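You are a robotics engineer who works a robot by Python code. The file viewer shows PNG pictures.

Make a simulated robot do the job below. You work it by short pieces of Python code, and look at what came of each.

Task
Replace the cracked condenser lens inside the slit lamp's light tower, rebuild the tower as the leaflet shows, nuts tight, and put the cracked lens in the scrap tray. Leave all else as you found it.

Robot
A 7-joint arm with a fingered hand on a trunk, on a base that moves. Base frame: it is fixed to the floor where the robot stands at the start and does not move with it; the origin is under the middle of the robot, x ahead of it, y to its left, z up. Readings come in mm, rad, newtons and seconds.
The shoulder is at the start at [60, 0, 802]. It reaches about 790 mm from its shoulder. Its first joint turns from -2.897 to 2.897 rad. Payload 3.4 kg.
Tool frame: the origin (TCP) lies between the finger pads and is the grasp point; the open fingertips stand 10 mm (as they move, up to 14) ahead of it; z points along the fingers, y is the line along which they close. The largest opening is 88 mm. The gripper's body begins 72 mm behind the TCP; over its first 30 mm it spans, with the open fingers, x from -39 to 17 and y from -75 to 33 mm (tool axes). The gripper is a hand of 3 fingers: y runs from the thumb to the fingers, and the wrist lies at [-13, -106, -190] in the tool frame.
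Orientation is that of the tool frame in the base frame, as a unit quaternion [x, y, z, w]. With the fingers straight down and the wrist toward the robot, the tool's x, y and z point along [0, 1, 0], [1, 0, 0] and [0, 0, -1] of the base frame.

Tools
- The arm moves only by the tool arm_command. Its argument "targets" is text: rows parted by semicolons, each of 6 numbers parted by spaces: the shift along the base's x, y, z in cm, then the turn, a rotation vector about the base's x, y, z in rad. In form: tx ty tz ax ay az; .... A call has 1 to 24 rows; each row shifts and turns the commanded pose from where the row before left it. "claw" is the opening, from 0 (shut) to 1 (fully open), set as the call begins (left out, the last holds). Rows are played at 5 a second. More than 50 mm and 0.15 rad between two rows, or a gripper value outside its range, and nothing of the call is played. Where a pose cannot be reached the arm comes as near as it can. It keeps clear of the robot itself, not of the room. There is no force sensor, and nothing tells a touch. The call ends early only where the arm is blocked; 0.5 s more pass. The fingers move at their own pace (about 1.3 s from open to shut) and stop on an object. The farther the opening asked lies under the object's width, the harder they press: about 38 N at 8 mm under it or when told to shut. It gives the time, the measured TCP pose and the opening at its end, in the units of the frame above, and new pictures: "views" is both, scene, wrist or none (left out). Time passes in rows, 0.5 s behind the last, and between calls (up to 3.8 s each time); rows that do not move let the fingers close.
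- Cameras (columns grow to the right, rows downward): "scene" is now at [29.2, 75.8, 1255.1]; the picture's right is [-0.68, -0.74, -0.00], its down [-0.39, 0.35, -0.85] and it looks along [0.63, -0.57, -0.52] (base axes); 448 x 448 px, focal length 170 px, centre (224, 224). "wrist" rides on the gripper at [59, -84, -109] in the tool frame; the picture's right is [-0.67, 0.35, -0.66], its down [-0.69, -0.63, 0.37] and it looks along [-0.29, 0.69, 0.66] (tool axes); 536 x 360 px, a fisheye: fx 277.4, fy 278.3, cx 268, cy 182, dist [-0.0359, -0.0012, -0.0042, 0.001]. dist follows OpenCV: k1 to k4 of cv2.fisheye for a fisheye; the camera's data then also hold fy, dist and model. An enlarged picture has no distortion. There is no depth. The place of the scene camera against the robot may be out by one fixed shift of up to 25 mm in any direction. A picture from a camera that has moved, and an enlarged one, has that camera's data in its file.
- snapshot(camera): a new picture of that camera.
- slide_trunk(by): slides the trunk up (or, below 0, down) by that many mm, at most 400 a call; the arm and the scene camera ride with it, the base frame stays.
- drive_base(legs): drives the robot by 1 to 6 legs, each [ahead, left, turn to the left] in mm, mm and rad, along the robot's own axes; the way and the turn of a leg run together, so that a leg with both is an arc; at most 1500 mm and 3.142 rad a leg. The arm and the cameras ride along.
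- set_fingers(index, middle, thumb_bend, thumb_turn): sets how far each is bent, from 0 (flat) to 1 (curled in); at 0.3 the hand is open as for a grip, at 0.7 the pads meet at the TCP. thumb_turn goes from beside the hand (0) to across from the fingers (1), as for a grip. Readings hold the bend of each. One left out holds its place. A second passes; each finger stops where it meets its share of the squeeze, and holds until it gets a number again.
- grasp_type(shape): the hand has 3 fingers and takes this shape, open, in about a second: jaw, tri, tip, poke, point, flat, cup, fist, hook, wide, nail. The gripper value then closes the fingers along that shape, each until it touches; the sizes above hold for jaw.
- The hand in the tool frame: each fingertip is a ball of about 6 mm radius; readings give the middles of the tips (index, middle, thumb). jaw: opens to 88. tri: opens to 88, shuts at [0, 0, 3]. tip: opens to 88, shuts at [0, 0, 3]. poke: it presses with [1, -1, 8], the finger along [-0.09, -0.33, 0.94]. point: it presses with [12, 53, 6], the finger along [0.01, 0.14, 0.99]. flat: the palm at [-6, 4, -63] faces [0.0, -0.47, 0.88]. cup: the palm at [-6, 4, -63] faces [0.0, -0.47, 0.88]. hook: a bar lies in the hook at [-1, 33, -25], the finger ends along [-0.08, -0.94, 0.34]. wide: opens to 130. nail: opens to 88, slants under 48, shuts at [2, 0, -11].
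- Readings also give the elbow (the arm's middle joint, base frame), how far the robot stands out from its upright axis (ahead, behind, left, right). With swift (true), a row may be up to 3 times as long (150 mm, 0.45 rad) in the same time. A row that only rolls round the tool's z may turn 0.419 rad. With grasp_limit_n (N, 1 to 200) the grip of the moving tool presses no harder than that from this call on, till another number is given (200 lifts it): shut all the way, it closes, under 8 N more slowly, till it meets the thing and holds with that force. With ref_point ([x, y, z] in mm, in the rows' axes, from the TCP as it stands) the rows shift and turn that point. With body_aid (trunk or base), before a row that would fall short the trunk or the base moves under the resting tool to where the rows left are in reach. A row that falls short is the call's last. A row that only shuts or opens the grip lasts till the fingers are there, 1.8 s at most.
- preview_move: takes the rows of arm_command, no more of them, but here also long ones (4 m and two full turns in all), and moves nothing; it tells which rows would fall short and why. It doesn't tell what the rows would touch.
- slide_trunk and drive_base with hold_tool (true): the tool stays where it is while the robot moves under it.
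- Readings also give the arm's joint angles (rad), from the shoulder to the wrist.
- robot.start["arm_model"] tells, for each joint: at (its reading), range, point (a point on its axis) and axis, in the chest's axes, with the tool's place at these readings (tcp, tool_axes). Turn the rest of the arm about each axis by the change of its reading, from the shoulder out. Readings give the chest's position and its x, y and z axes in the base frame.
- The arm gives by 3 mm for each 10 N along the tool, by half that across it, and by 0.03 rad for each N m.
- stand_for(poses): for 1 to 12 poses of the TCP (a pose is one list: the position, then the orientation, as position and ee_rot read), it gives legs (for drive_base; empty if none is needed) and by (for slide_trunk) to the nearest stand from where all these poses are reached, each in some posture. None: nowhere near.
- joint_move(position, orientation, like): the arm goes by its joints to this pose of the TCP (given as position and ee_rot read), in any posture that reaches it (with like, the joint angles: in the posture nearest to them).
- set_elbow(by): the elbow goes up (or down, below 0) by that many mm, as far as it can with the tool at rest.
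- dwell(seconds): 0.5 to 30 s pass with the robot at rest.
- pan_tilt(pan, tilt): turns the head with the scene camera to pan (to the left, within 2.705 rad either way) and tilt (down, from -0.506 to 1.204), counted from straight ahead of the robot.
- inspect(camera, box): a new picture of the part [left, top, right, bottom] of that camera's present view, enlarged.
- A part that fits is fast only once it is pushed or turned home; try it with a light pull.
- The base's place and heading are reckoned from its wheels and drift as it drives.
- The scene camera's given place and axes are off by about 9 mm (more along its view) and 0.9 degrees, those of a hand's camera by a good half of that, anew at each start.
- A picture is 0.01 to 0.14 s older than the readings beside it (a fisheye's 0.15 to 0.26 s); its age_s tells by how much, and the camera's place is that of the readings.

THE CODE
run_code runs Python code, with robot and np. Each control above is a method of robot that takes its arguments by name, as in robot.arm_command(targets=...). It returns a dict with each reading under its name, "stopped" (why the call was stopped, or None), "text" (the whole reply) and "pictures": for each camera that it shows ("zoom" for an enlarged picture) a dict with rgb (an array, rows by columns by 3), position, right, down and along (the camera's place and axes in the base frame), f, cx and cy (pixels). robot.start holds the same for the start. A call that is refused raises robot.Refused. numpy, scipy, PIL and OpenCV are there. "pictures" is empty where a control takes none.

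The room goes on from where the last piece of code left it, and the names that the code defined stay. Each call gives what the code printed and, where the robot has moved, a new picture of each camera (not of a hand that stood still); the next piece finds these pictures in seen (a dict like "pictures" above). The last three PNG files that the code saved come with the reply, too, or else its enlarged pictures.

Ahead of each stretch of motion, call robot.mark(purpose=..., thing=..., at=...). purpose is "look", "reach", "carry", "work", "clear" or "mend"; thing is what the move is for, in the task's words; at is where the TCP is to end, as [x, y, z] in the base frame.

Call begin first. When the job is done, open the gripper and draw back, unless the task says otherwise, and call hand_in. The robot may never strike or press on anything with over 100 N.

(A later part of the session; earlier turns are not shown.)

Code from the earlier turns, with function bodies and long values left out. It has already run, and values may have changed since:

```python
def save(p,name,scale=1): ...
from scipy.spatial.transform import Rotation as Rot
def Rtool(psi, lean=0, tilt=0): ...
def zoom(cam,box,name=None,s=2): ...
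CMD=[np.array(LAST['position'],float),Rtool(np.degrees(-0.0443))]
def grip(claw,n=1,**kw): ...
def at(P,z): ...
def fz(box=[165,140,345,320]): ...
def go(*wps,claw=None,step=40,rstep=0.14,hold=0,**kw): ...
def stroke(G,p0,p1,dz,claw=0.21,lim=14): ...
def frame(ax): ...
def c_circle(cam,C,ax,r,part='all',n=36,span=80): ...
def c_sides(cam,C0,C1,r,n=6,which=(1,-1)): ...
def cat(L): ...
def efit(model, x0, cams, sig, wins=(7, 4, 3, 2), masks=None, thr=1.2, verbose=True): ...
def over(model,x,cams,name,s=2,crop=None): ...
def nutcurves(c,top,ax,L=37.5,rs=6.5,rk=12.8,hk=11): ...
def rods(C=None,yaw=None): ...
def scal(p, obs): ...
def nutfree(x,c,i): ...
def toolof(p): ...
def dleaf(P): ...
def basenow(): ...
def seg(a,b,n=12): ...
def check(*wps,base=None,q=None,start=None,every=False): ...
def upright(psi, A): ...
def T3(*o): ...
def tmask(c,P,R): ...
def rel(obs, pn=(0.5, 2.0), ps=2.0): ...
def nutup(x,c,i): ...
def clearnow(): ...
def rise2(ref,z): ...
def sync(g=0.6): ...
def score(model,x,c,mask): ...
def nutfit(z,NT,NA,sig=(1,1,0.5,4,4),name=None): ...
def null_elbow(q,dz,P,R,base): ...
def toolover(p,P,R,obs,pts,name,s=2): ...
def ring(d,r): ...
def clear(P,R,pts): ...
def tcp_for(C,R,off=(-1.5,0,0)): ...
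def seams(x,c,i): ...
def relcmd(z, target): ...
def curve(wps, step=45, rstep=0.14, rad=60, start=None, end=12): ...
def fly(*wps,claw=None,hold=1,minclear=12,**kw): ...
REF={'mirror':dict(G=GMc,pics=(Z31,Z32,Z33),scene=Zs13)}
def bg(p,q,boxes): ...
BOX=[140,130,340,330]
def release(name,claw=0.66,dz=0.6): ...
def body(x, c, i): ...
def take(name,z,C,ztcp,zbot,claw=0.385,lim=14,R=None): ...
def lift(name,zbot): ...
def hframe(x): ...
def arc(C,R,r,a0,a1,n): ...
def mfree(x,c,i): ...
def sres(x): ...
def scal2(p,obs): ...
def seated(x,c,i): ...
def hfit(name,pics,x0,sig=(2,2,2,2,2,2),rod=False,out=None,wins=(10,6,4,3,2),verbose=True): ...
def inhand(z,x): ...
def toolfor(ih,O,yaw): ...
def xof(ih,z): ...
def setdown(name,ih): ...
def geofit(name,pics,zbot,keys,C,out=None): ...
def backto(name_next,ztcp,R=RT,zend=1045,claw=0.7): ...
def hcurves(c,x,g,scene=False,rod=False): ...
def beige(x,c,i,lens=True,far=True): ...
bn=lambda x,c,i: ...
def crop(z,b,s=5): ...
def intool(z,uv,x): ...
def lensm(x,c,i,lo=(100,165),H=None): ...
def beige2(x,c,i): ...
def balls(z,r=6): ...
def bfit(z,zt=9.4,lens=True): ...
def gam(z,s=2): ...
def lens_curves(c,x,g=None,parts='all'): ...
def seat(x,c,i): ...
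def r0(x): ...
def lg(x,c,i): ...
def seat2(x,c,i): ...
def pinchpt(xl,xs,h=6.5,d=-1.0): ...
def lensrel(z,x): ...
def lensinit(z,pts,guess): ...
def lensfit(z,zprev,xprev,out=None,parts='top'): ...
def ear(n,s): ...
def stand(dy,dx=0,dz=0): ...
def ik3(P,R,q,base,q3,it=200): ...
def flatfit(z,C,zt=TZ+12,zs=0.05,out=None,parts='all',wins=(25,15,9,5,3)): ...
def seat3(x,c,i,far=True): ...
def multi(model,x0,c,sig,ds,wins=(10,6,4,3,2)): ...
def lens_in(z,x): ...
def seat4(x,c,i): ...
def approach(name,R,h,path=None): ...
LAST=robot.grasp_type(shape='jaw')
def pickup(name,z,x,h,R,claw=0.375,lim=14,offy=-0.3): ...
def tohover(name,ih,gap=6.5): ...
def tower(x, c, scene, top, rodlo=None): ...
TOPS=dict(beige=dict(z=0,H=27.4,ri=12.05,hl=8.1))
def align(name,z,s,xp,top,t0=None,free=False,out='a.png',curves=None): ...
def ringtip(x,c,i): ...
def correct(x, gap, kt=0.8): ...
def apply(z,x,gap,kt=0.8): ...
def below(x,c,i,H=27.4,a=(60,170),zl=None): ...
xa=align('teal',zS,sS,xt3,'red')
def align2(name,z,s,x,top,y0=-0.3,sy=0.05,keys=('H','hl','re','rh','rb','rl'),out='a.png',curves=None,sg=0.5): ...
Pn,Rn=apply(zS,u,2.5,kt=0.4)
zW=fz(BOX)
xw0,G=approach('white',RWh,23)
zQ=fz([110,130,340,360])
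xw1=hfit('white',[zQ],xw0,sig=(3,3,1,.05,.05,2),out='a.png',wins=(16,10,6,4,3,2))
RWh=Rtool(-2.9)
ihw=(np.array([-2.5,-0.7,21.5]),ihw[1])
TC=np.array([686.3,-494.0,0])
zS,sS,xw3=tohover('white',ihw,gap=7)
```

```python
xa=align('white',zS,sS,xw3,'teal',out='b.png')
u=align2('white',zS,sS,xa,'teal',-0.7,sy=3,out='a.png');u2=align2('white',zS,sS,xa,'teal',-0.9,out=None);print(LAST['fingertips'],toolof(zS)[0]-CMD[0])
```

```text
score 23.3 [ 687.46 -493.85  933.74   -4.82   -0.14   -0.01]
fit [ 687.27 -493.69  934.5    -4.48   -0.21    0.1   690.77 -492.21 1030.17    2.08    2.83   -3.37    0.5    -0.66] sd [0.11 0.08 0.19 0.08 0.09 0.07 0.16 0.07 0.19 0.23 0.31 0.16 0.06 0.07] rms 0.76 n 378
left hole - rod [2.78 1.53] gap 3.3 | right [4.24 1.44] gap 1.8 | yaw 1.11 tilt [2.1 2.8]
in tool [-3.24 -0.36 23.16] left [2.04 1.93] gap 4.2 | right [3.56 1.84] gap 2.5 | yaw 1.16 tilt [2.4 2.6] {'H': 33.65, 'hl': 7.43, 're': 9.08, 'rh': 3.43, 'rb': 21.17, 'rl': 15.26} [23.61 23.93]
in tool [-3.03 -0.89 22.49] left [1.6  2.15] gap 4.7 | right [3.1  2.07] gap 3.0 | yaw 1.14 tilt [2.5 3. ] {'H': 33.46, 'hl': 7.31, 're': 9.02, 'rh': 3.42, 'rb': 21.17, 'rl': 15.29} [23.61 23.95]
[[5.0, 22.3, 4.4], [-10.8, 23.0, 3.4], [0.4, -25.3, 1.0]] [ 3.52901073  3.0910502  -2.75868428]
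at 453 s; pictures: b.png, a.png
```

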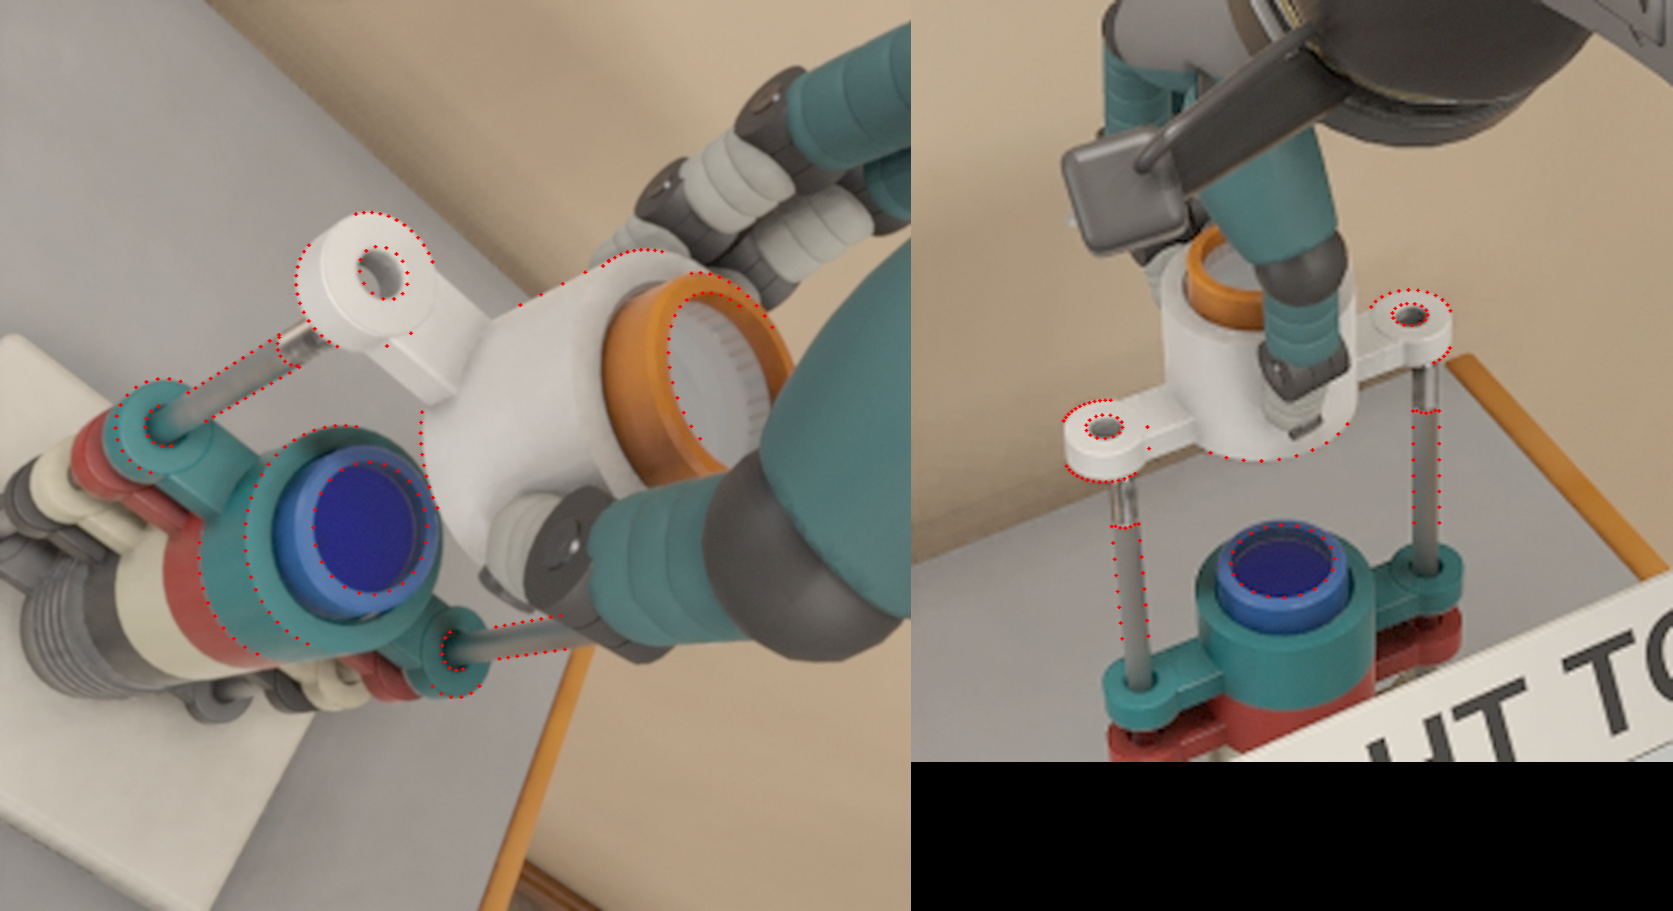

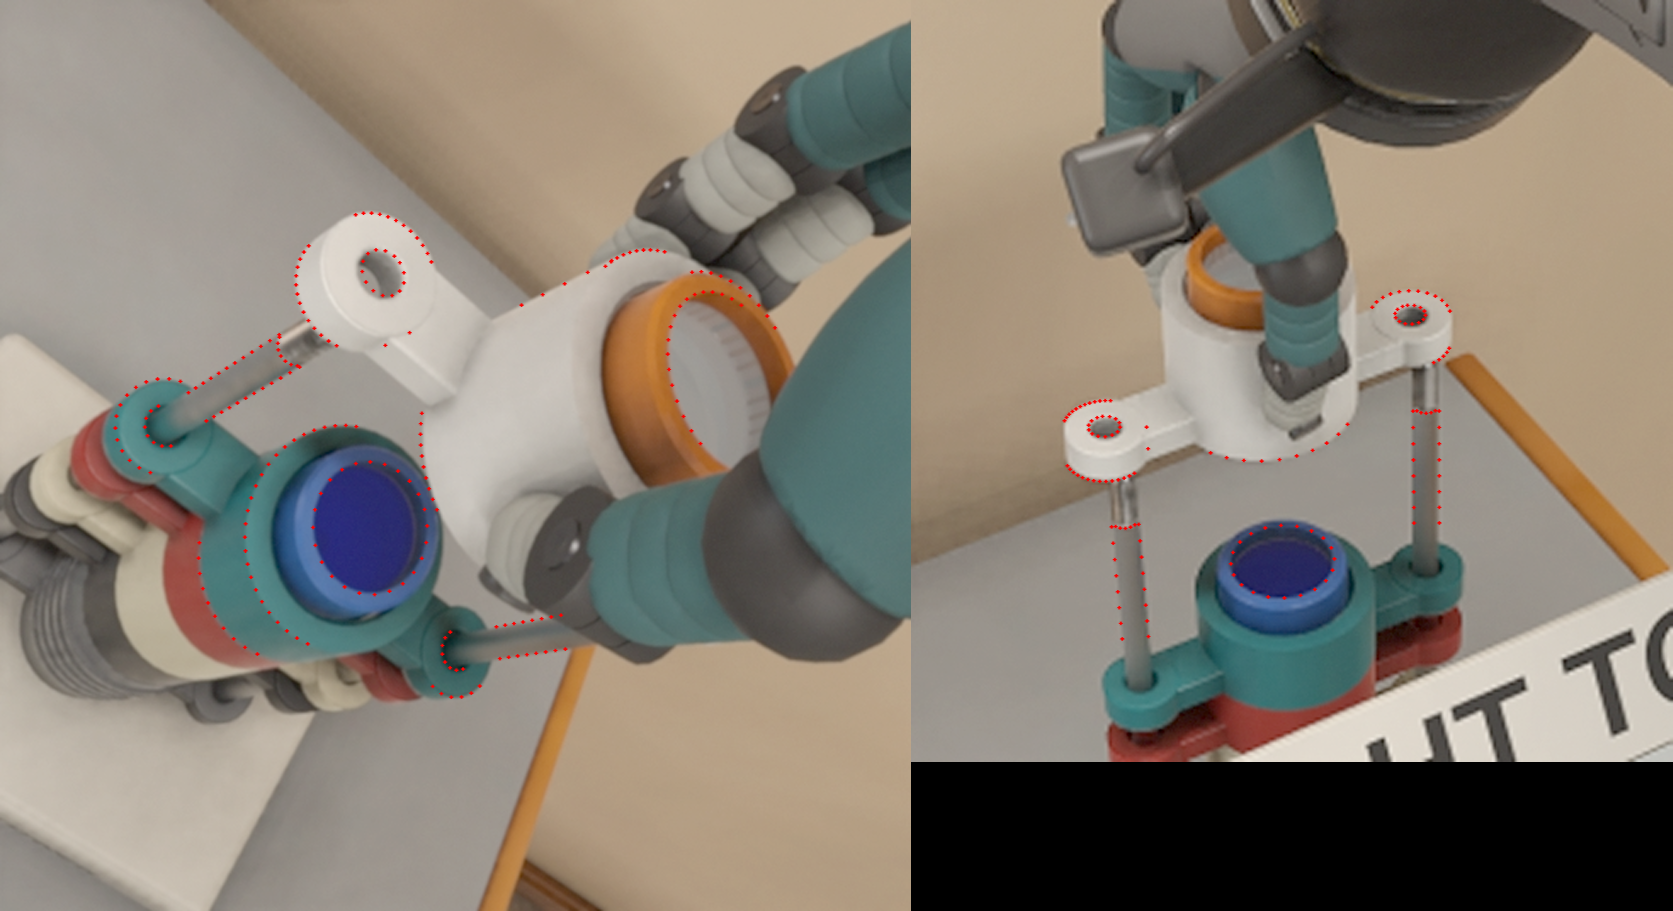

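```python
um=(u+u2)/2
Pn,Rn=apply(zS,um,2.8,kt=0.6);print(Pn-CMD[0])
go((Pn,Rn,3),hold=1)
zT=fz(BOX);sT=zoom('scene',[198,198,236,236])
xa=align('white',zT,sT,xof(inhand(zS,um[6:12]),zT),'teal',t0=um[:6],out='b.png')
u=align2('white',zT,sT,xa,'teal',-0.7,sy=.6,out='b.png')
```

```text
[-2.88351882 -1.67660054 -0.82882072]
t 454.4 pos [ 686.7 -491.  1055.5] psi -6.5 err [ 2.3  2.3 -0.7] [0.12 0.18 0.18] w 33.7 q [ 0.88  0.27  0.51  1.78  0.16  0.51 -0.47] elb [301.9, -379.9, 1346.0] chest z 1101.5  
score 22.8 [ 686.85 -494.54  934.4    -4.67   -0.08   -0.06]
fit [ 686.71 -494.4   935.69   -4.33   -0.4     0.22  686.69 -494.92 1032.52    2.83   -2.16   -3.78   -0.29    0.38] sd [0.12 0.08 0.2  0.08 0.1  0.07 0.15 0.08 0.17 0.22 0.27 0.15 0.06 0.07] rms 0.76 n 371
left hole - rod [-0.41 -0.51] gap 4.9 | right [ 0.36 -0.53] gap 2.6 | yaw 0.55 tilt [ 2.8 -2.2]
in tool [-2.74 -0.14 22.65] left [-0.43 -0.34] gap 4.4 | right [-0.23 -0.35] gap 3.3 | yaw 0.14 tilt [ 1.3 -2.8] {'H': 33.77, 'hl': 7.91, 're': 8.89, 'rh': 3.52, 'rb': 20.91, 'rl': 14.54} [23.17 23.94]
at 454 s; pictures: scene, wrist, b.png
```

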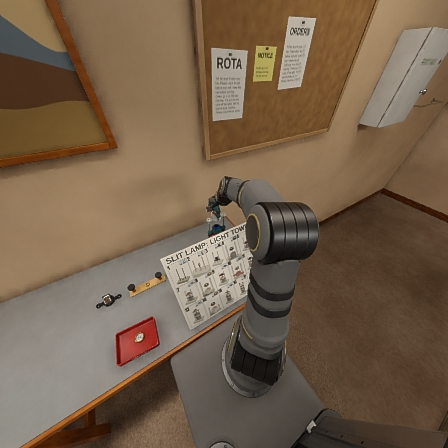

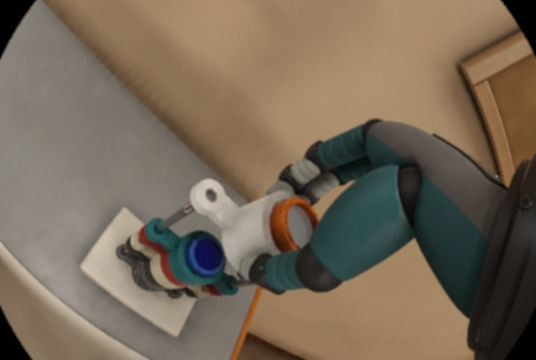

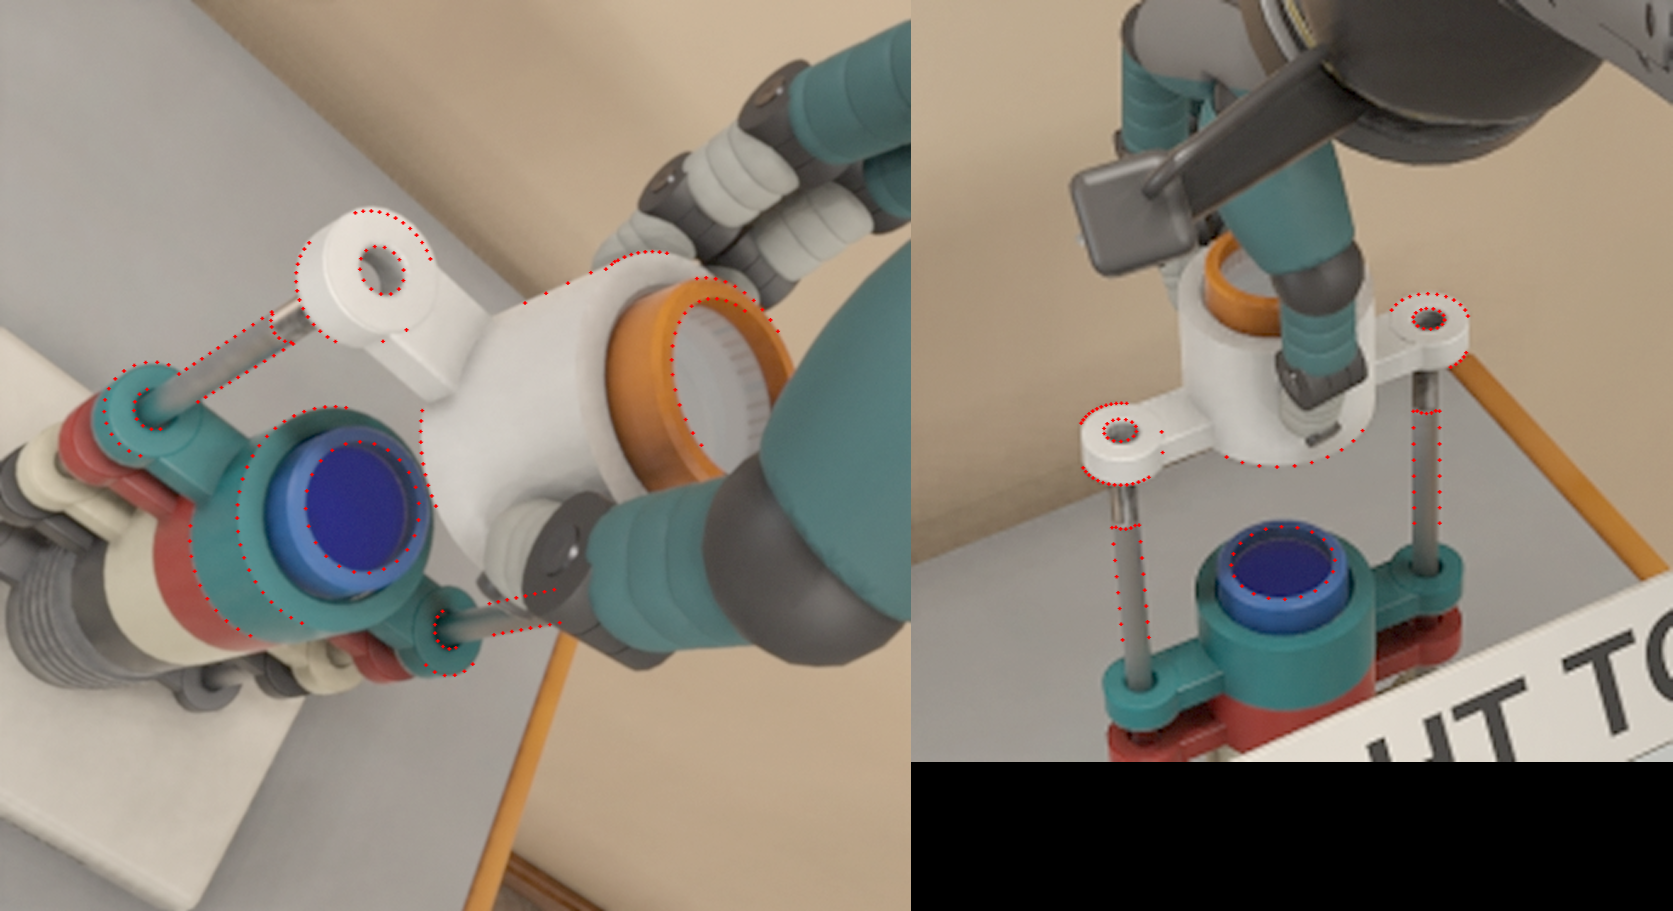

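```python
P1=CMD[0]+[0.3,0.3,0]
go((P1-[0,0,2.5],Rn),(P1-[0,0,10.5],Rn,2.7),hold=1)
zU=fz(BOX);sU=zoom('scene',[198,198,236,236]);print(LAST['fingertips'])
save(np.hstack([crop(zU,(120,40,480,400),2),crop(sU,(40,60,400,420),2)]),'a.png')
```

```text
t 456.2 pos [ 686.8 -491.7 1044.1] psi -6.5 err [ 2.1  1.3 -1.6] [0.12 0.18 0.18] w 33.7 q [ 0.88  0.28  0.51  1.8   0.16  0.48 -0.48] elb [303.6, -384.7, 1342.8] chest z 1101.5  
[[5.2, 22.5, 2.6], [-10.6, 22.8, 2.5], [0.4, -25.3, 1.0]]
at 456 s; pictures: scene, wrist, a.png
```

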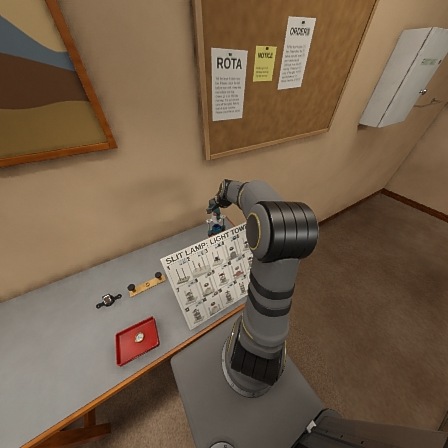

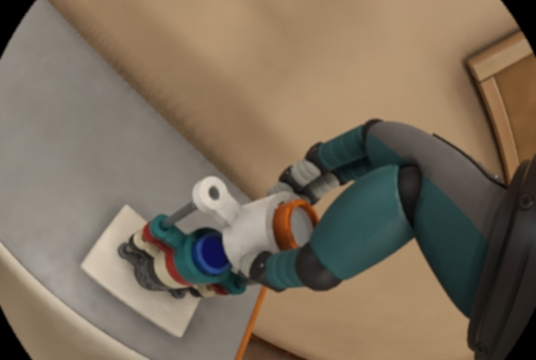

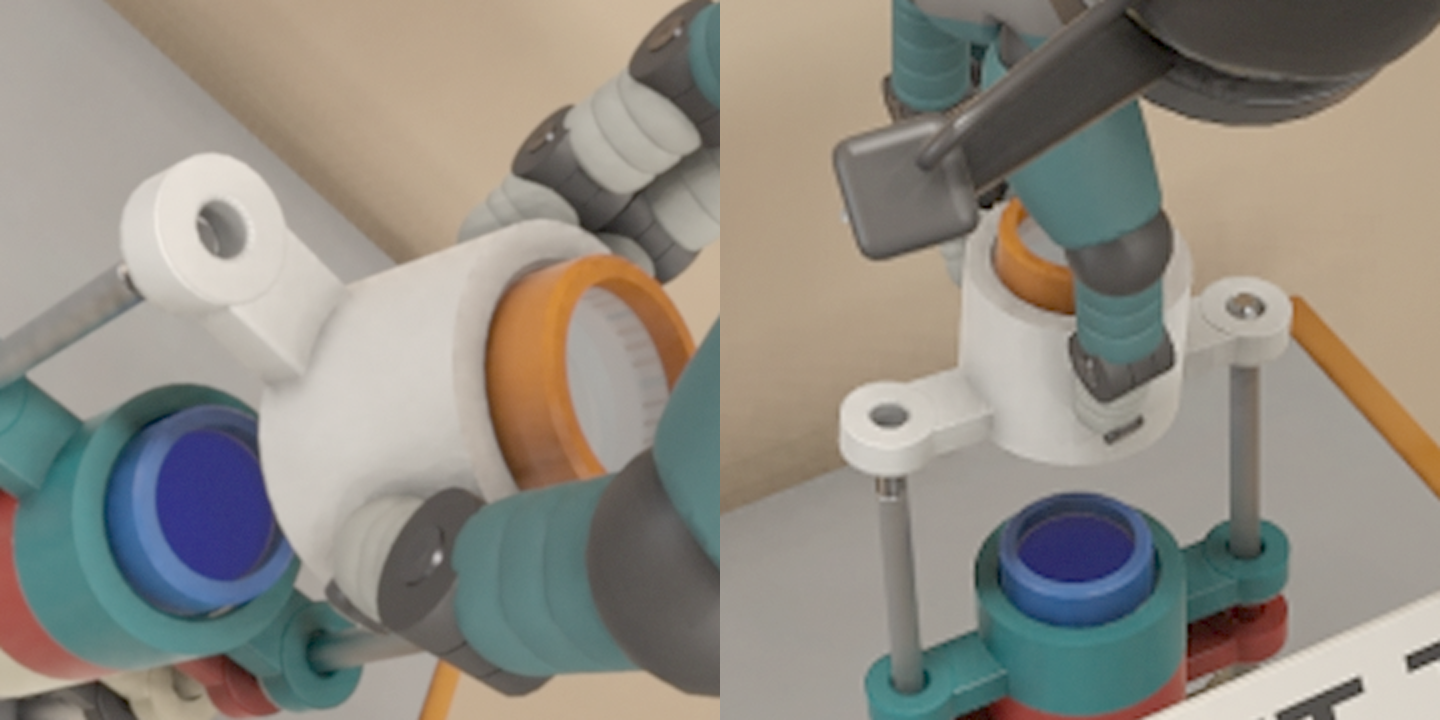

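```python
x0=xof(inhand(zT,u[6:12]),zU);x0[3]+=6
xw4=hfit('white',[zU],x0,sig=(1.5,1.5,1.5,4,3,2),wins=(14,9,6,4,3,2))
xa=align('white',zU,sU,xw4,'teal',t0=u[:6],out='b.png')
u=align2('white',zU,sU,xa,'teal',-0.7,sy=.6,out='b.png')
zz=zoom('wrist',[185,170,235,220]);save(gam(zz,1),'a.png')
```

```text
white score 23.1 [ 686.54 -492.86 1022.17    8.22   -3.38   -4.59] in tool [-2.36  0.41 22.74]
score 21.9 [ 687.16 -493.4   934.53   -4.86   -0.71    0.27]
fit [ 687.27 -493.42  934.89   -4.72   -0.94    0.45  687.21 -492.88 1021.29    9.67   -2.93   -3.89    0.8    -0.99] sd [0.13 0.08 0.2  0.08 0.1  0.07 0.14 0.07 0.16 0.21 0.27 0.14 0.06 0.06] rms 0.72 n 368
left hole - rod [-0.66  0.4 ] gap -2.9 | right [0.55 0.68] gap -10.5 | yaw 0.83 tilt [ 9.7 -2.9]
in tool [-1.74 -0.12 21.99] left [-1.9  1.1] gap -1.6 | right [-0.61  1.37] gap -9.1 | yaw 0.88 tilt [ 9.6 -3.1] {'H': 33.22, 'hl': 7.57, 're': 8.95, 'rh': 3.59, 'rb': 21.11, 'rl': 15.0} [22.48 23.28]
at 456 s; pictures: b.png, a.png
```

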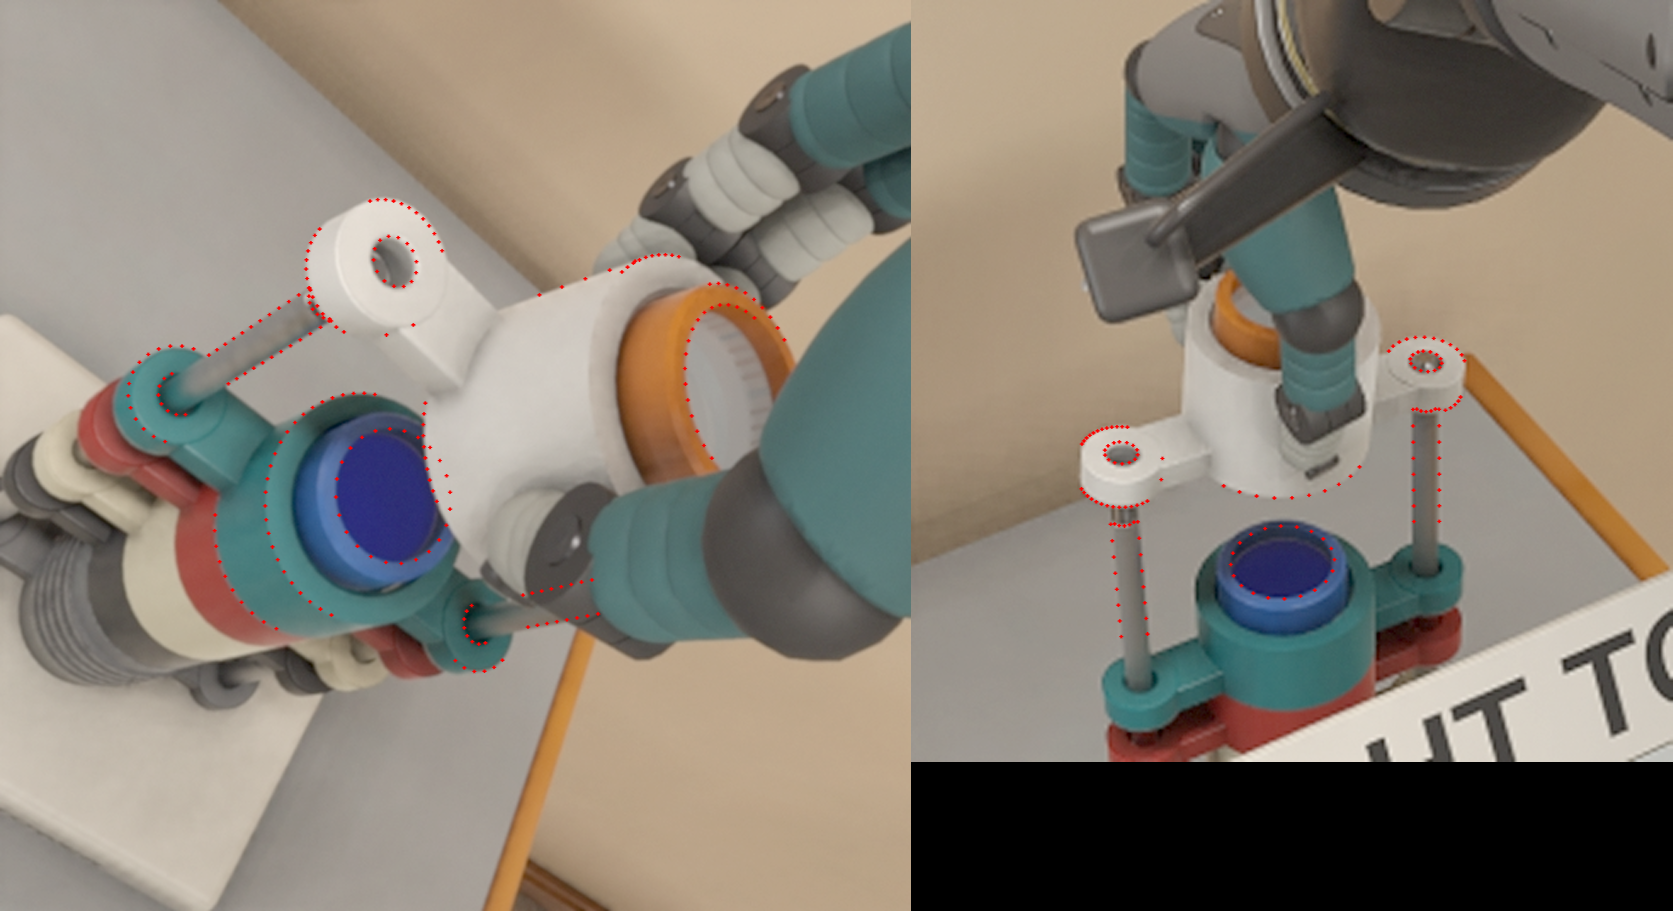

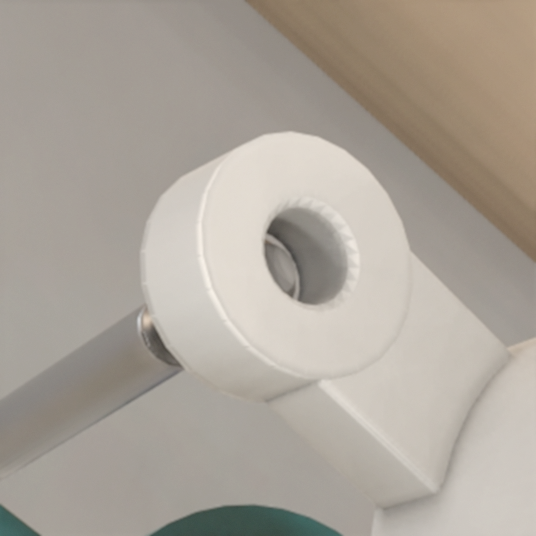

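```python
robot.mark(purpose='mend',thing='white housing levelled on the rod tips',at=list(CMD[0]+[0,0,4]))
um=(u+xa)/2
Pn,Rn=apply(zU,um,-1.6,kt=0.85);print(Pn-CMD[0],Rot.from_matrix(Rtool(-5).T@Rn).as_euler('xyz',degrees=True))
go((Pn,Rn,3,0.03),hold=1)
zT=fz(BOX);sT=zoom('scene',[198,198,236,236])
xa=align('white',zT,sT,hfit('white',[zT],xof(inhand(zU,um[6:12]),zT),sig=(1.5,1.5,1.5,4,3,2),wins=(14,9,6,4,3,2)),'teal',t0=um[:6],out='b.png')
u=align2('white',zT,sT,xa,'teal',-0.5,sy=.6,out='b.png')
zz=zoom('wrist',[185,170,235,220]);save(gam(zz,1),'a.png')
```

```text
[1.29449018 0.96480186 4.17563098] [ 0.03771673 -5.37113136  2.47761549]
t 457.9 pos [ 687.9 -491.  1048.6] psi -7.5 err [ 1.9  1.1 -1.3] [ 0.   -0.06  0.02] w 32.8 q [ 0.76  0.25  0.43  1.8  -0.01  0.46 -0.32] elb [307.5, -372.6, 1346.5] chest z 1101.5  
white score 23.0 [ 686.62 -495.26 1025.65    0.94   -1.06   -4.01] in tool [-2.2   0.52 23.64]
score 22.1 [ 688.14 -495.59  935.     -4.66   -1.41    0.74]
fit [ 687.96 -495.42  935.46   -4.41   -1.4     0.78  687.03 -495.35 1024.89    2.16   -0.38   -3.63   -0.56    0.23] sd [0.13 0.1  0.2  0.08 0.1  0.08 0.15 0.08 0.17 0.24 0.27 0.15 0.06 0.06] rms 0.72 n 368
left hole - rod [-1.45  0.1 ] gap -2.8 | right [-0.41  0.04] gap -4.5 | yaw 0.78 tilt [ 2.2 -0.4]
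in tool [-1.81  0.22 23.42] left [-1.91  0.56] gap -2.2 | right [-1.24  0.52] gap -3.5 | yaw 0.49 tilt [ 1.6 -0.8] {'H': 33.46, 'hl': 7.76, 're': 8.99, 'rh': 3.45, 'rb': 21.08, 'rl': 14.91} [22.53 23.96]
at 458 s; pictures: scene, wrist, b.png, a.png
```

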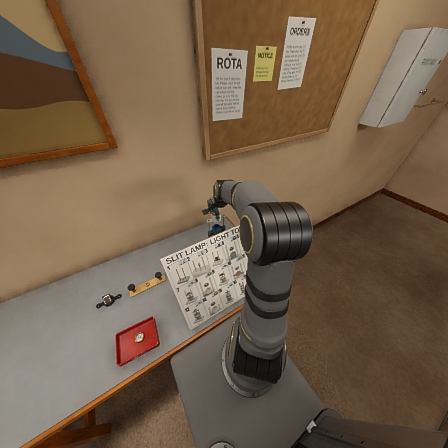

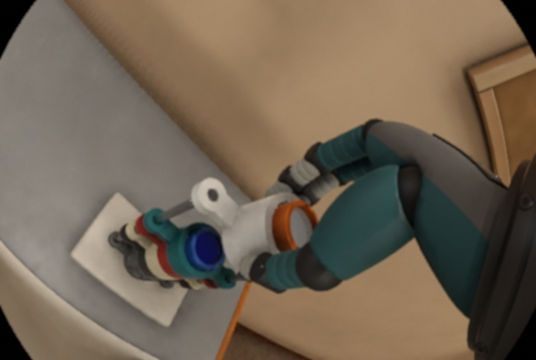

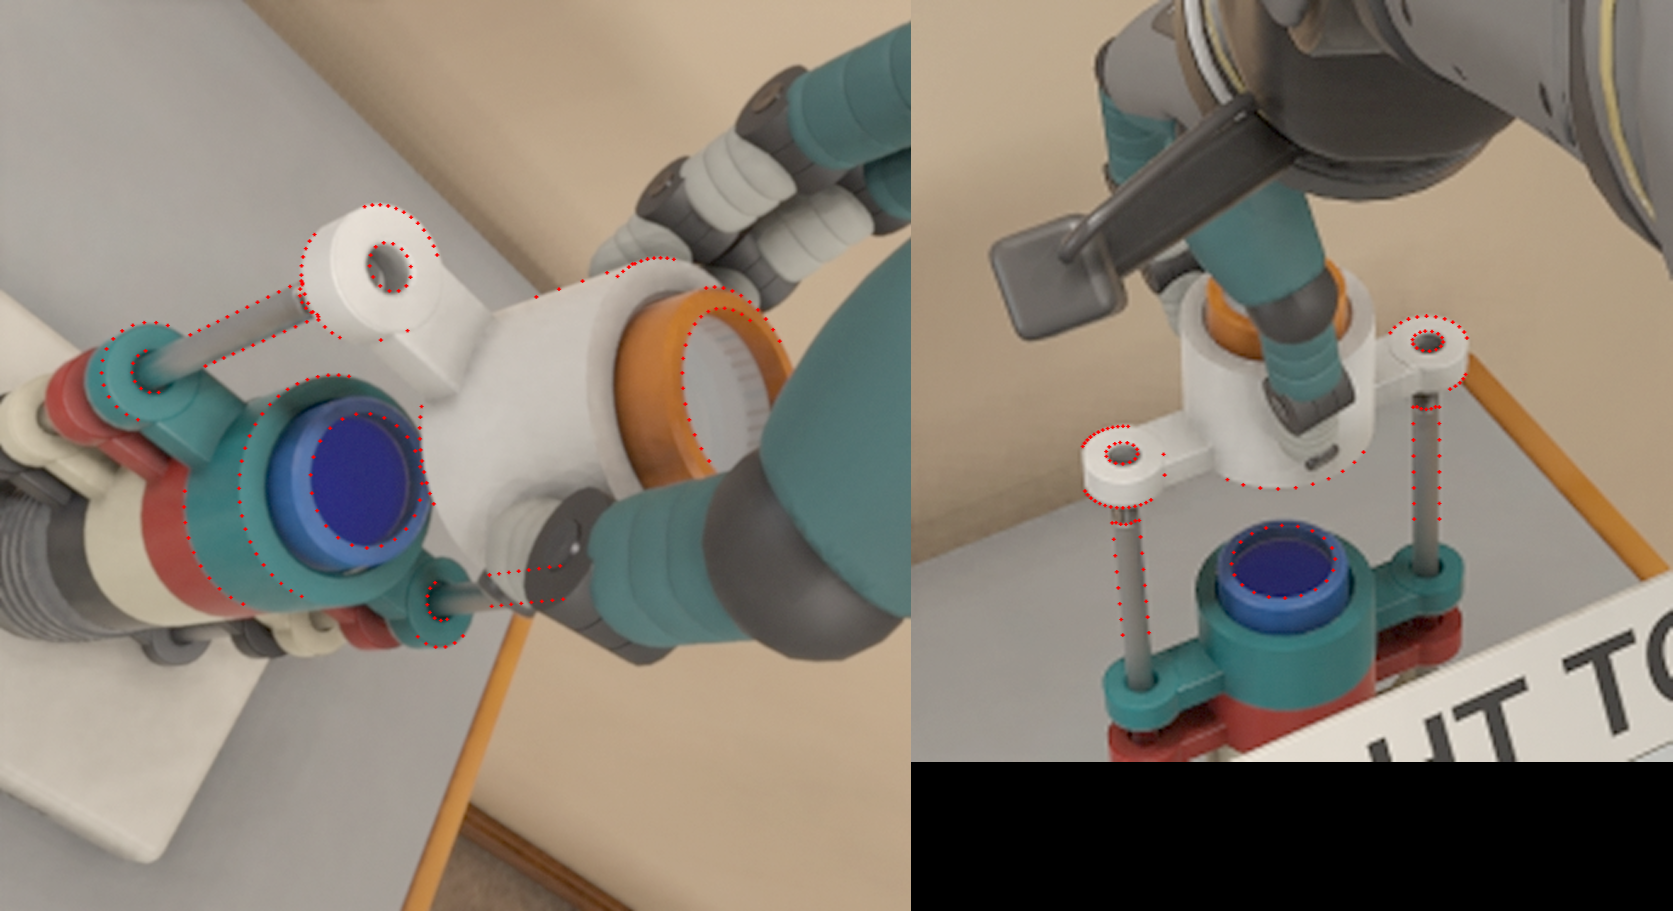

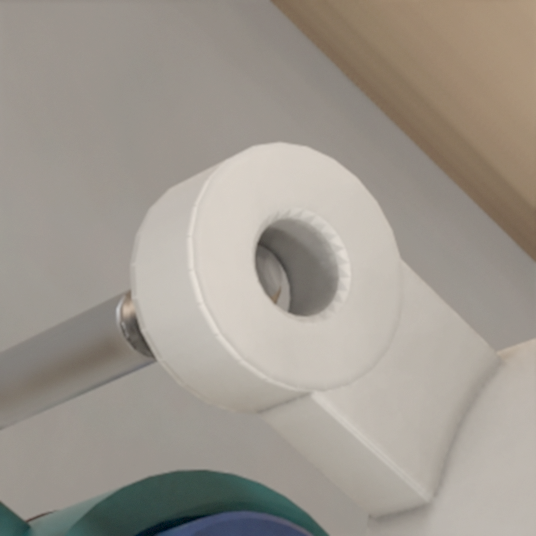

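```python
robot.mark(purpose='carry',thing='white housing',at=[TC[0],TC[1],996])
Rn=Rot.from_euler('z',-0.3,degrees=True).as_matrix()@Rn
P1=CMD[0]+[0.2,0,0]
go((P1-[0,0,5],Rn,1.7),hold=1)
zU=fz(BOX);sU=zoom('scene',[198,198,236,236]);print(LAST['fingertips'])
save(np.hstack([crop(zU,(120,40,480,400),2),crop(sU,(40,60,400,420),2)]),'a.png')
```

```text
t 459.7 pos [ 688.1 -490.5 1042.7] psi -7.5 err [ 1.9  1.6 -2.2] [ 0.   -0.06  0.32] w 34.2 q [ 0.76  0.26  0.43  1.81 -0.01  0.45 -0.31] elb [310.6, -372.9, 1347.2] chest z 1101.5  
[[5.3, 21.8, 4.4], [-10.4, 23.1, 3.9], [0.2, -26.3, 1.8]]
at 460 s; pictures: scene, wrist, a.png
```

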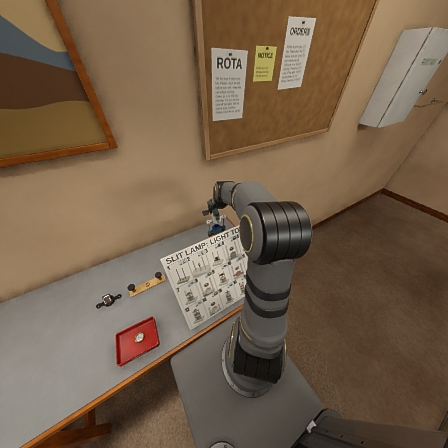

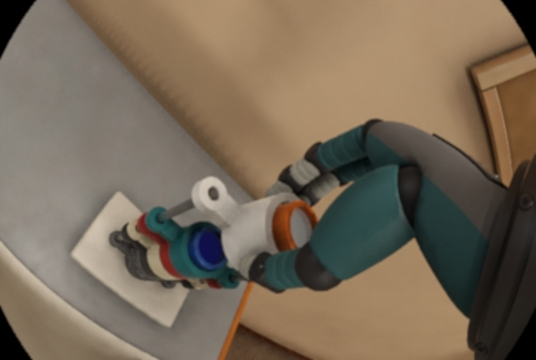

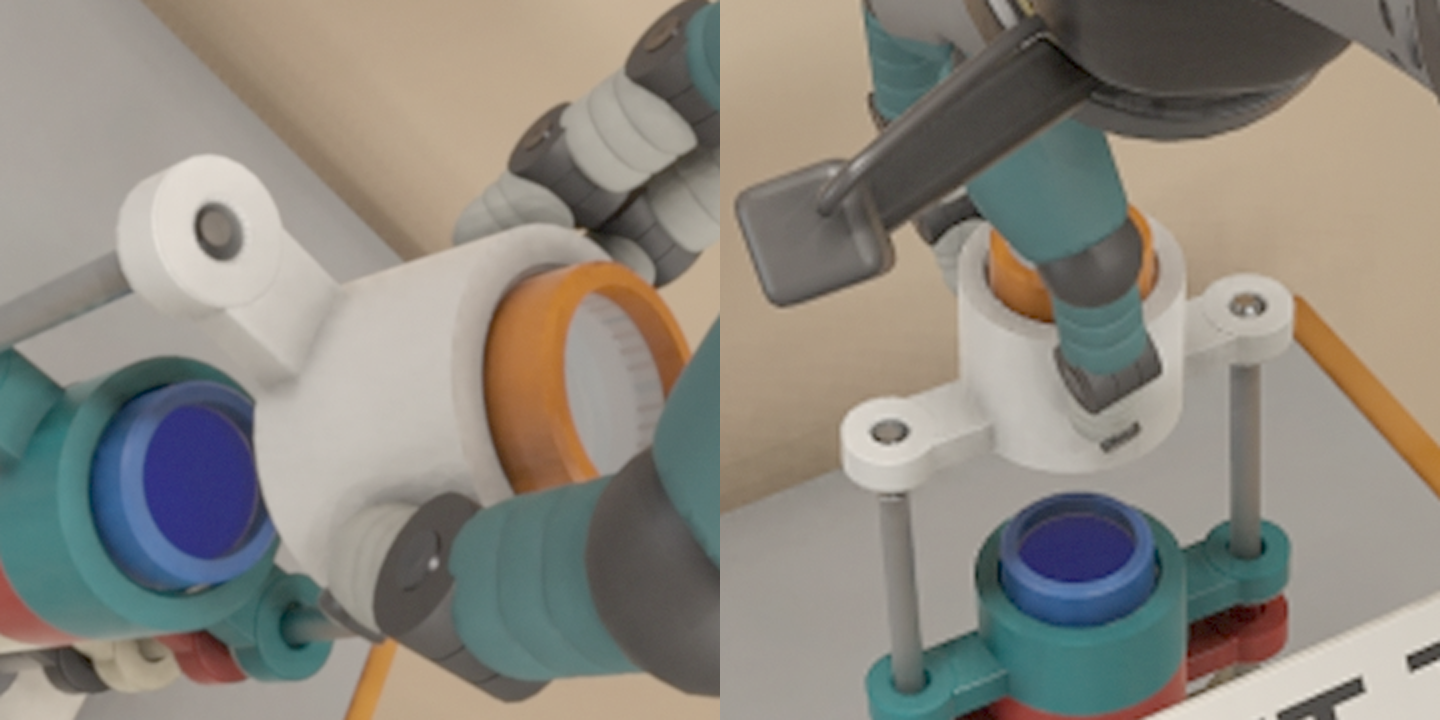

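```python
go((CMD[0]-[0,0,33],Rn),step=9,hold=1)
zV=fz(BOX);sV=zoom('scene',[198,204,236,242]);print(LAST['fingertips'])
xw5=hfit('white',[zV],xof(inhand(zT,u[6:12]),zV),sig=(1.5,1.5,1.5,4,3,2),rod=True)
save(np.hstack([crop(zV,(120,40,480,400),2),crop(sV,(40,60,400,420),2)]),'a.png')
```

```text
t 461.2 pos [ 687.9 -490.3 1010.1] psi -7.6 err [ 1.7  1.8 -1.8] [ 0.   -0.07  0.15] w 34.2 q [ 0.73  0.31  0.4   1.86 -0.04  0.35 -0.3 ] elb [317.9, -381.9, 1342.4] chest z 1101.6  
[[4.9, 22.4, 3.4], [-9.0, 23.1, 4.3], [-0.8, -25.2, 2.0]]
white score 23.4 [ 687.07 -494.28  986.74    3.68   -2.51   -3.87] in tool [-2.07  0.61 23.36]
at 461 s; pictures: scene, wrist, a.png
```

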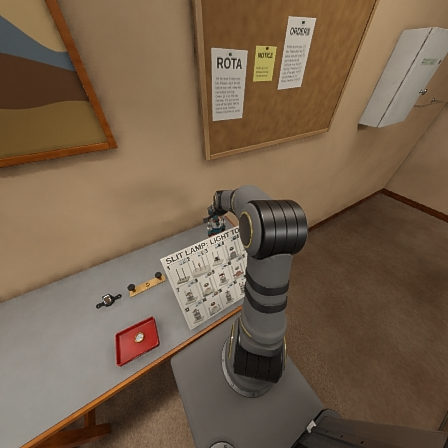

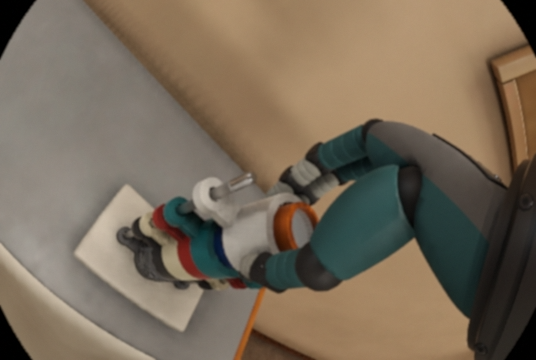

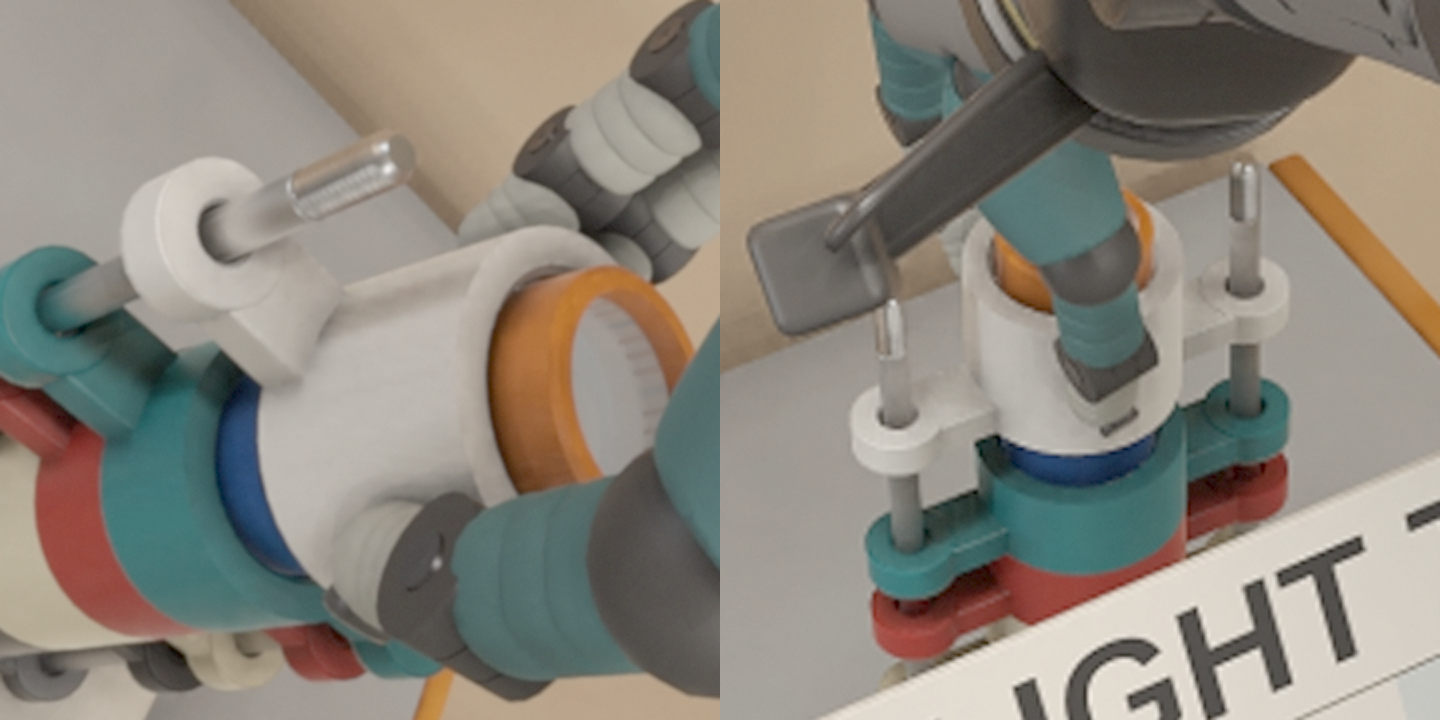

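```python
D=Rot.from_rotvec([-0.02,0.012,0]).as_matrix();v=toolof(zV)[0]-xw5[:3]
Pn=CMD[0]+D@v-v;Rn=D@Rn
go((Pn-[0,0,3],Rn),(Pn-[0,0,13],Rn,3.5),hold=1)
zW=fz(BOX);sW=zoom('scene',[198,204,236,242]);print(LAST['fingertips'])
save(np.hstack([crop(zW,(120,40,480,400),2),crop(sW,(40,60,400,420),2)]),'a.png')
```

```text
t 462.5 pos [ 688.2 -488.9  997. ] psi -7.7 err [ 1.7  2.7 -1.8] [-0.11 -0.02  0.12] w 34.2 q [ 0.68  0.33  0.35  1.87 -0.1   0.32 -0.24] elb [325.7, -380.2, 1338.3] chest z 1101.5  
[[4.9, 22.4, 3.4], [-9.0, 23.1, 4.3], [-0.8, -25.2, 2.0]]
at 462 s; pictures: scene, wrist, a.png
```

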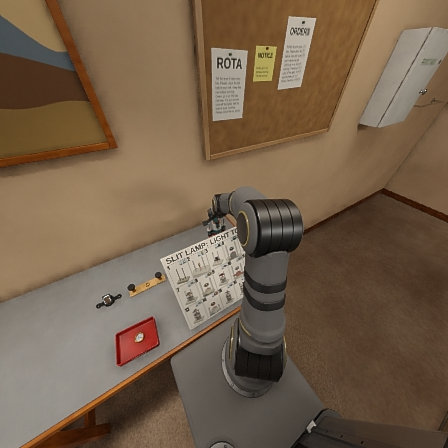

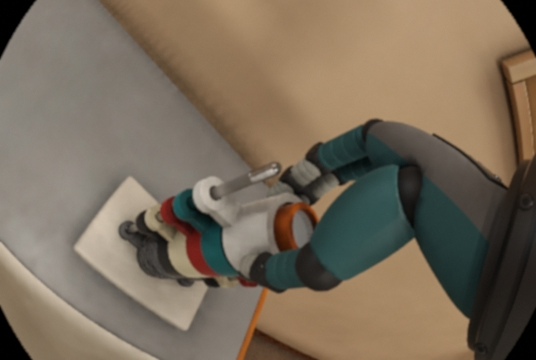

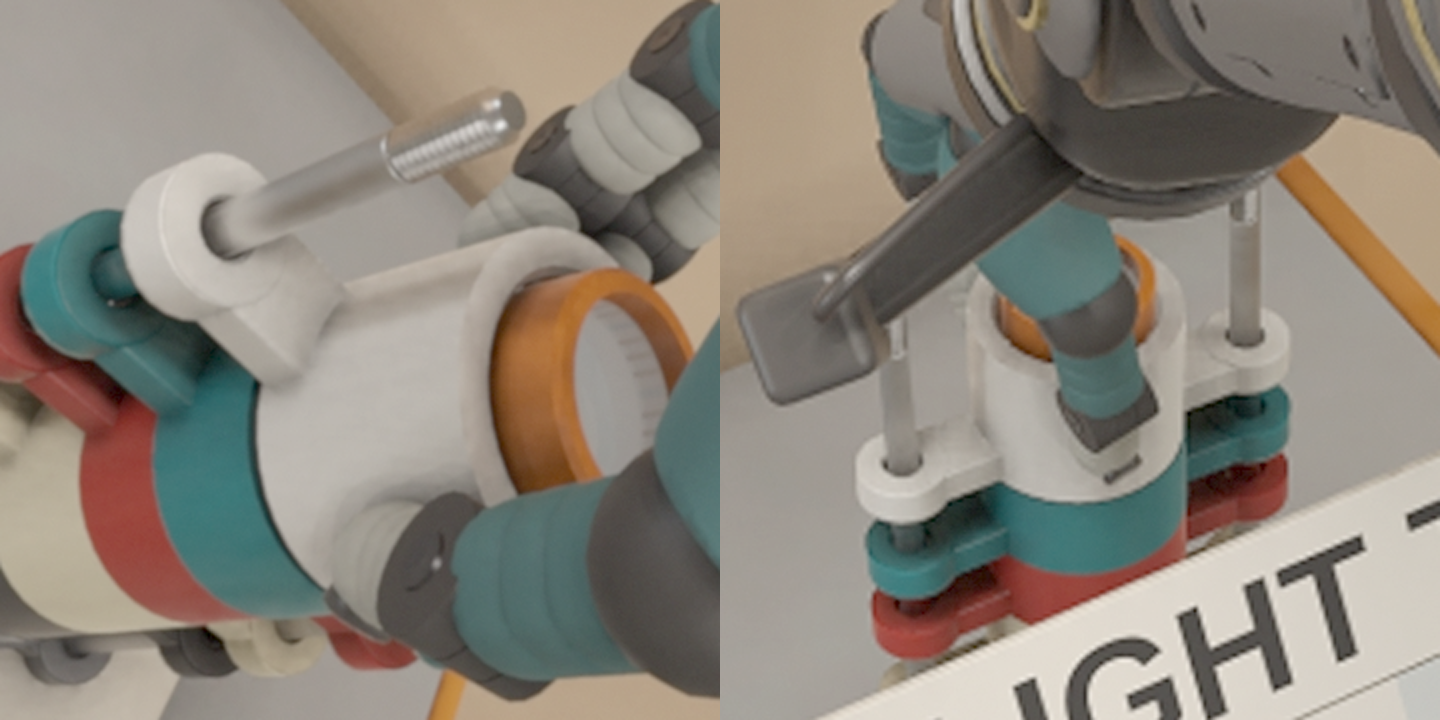

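```python
go((CMD[0]-[0,0,2.2],Rn,1.2))
robot.mark(purpose='clear',thing='white housing',at=[TC[0],TC[1],1065])
grip(0.66,n=2)
go((CMD[0]+[0,0,30],Rtool(-6,0,-2),14),hold=1)
zX=fz(BOX);sX=zoom('scene',[198,204,236,242])
save(np.hstack([crop(zX,(60,80,420,440),2),crop(sX,(40,60,400,420),2)]),'a.png')
print(REF['mirror']['G'],REF['mirror']['S'],Rot.from_matrix(Rtool(-5).T@REF['mirror']['SR']).as_euler('xyz',degrees=True))
save(np.hstack([gam(z,1) for z in REF['mirror']['pics']]+[gam(REF['mirror']['down'],1)]),'b.png');save(gam(REF['mirror']['scene']),'c.png')
```

```text
t 463.2 pos [ 688.5 -489.9  995.2] psi -7.7 err [ 2.   1.7 -1.4] [-0.11 -0.02  0.12] w 34.2 q [ 0.68  0.34  0.35  1.87 -0.1   0.31 -0.24] elb [324.2, -380.3, 1336.5] chest z 1101.5  
t 464.5 pos [ 687.9 -491.2  994.3] psi -7.7 err [ 1.4  0.4 -2.3] [-0.11 -0.02  0.12] w 60.1 q [ 0.68  0.34  0.35  1.87 -0.1   0.31 -0.25] elb [326.0, -380.7, 1335.9] chest z 1101.5  
t 466.1 pos [ 687.4 -490.3 1025.1] psi -6.0 err [ 0.9  1.3 -1.5] [ 0.29 -0.04  0.  ] w 60.3 q [ 0.86  0.32  0.51  1.82  0.09  0.43 -0.44] elb [310.6, -390.2, 1339.9] chest z 1101.5  
[ 688.1899989  -493.44669161 1016.26171086] [700.   25.  833.4] [0.   0.   0.05]
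at 466 s; pictures: scene, wrist, a.png, c.png
```

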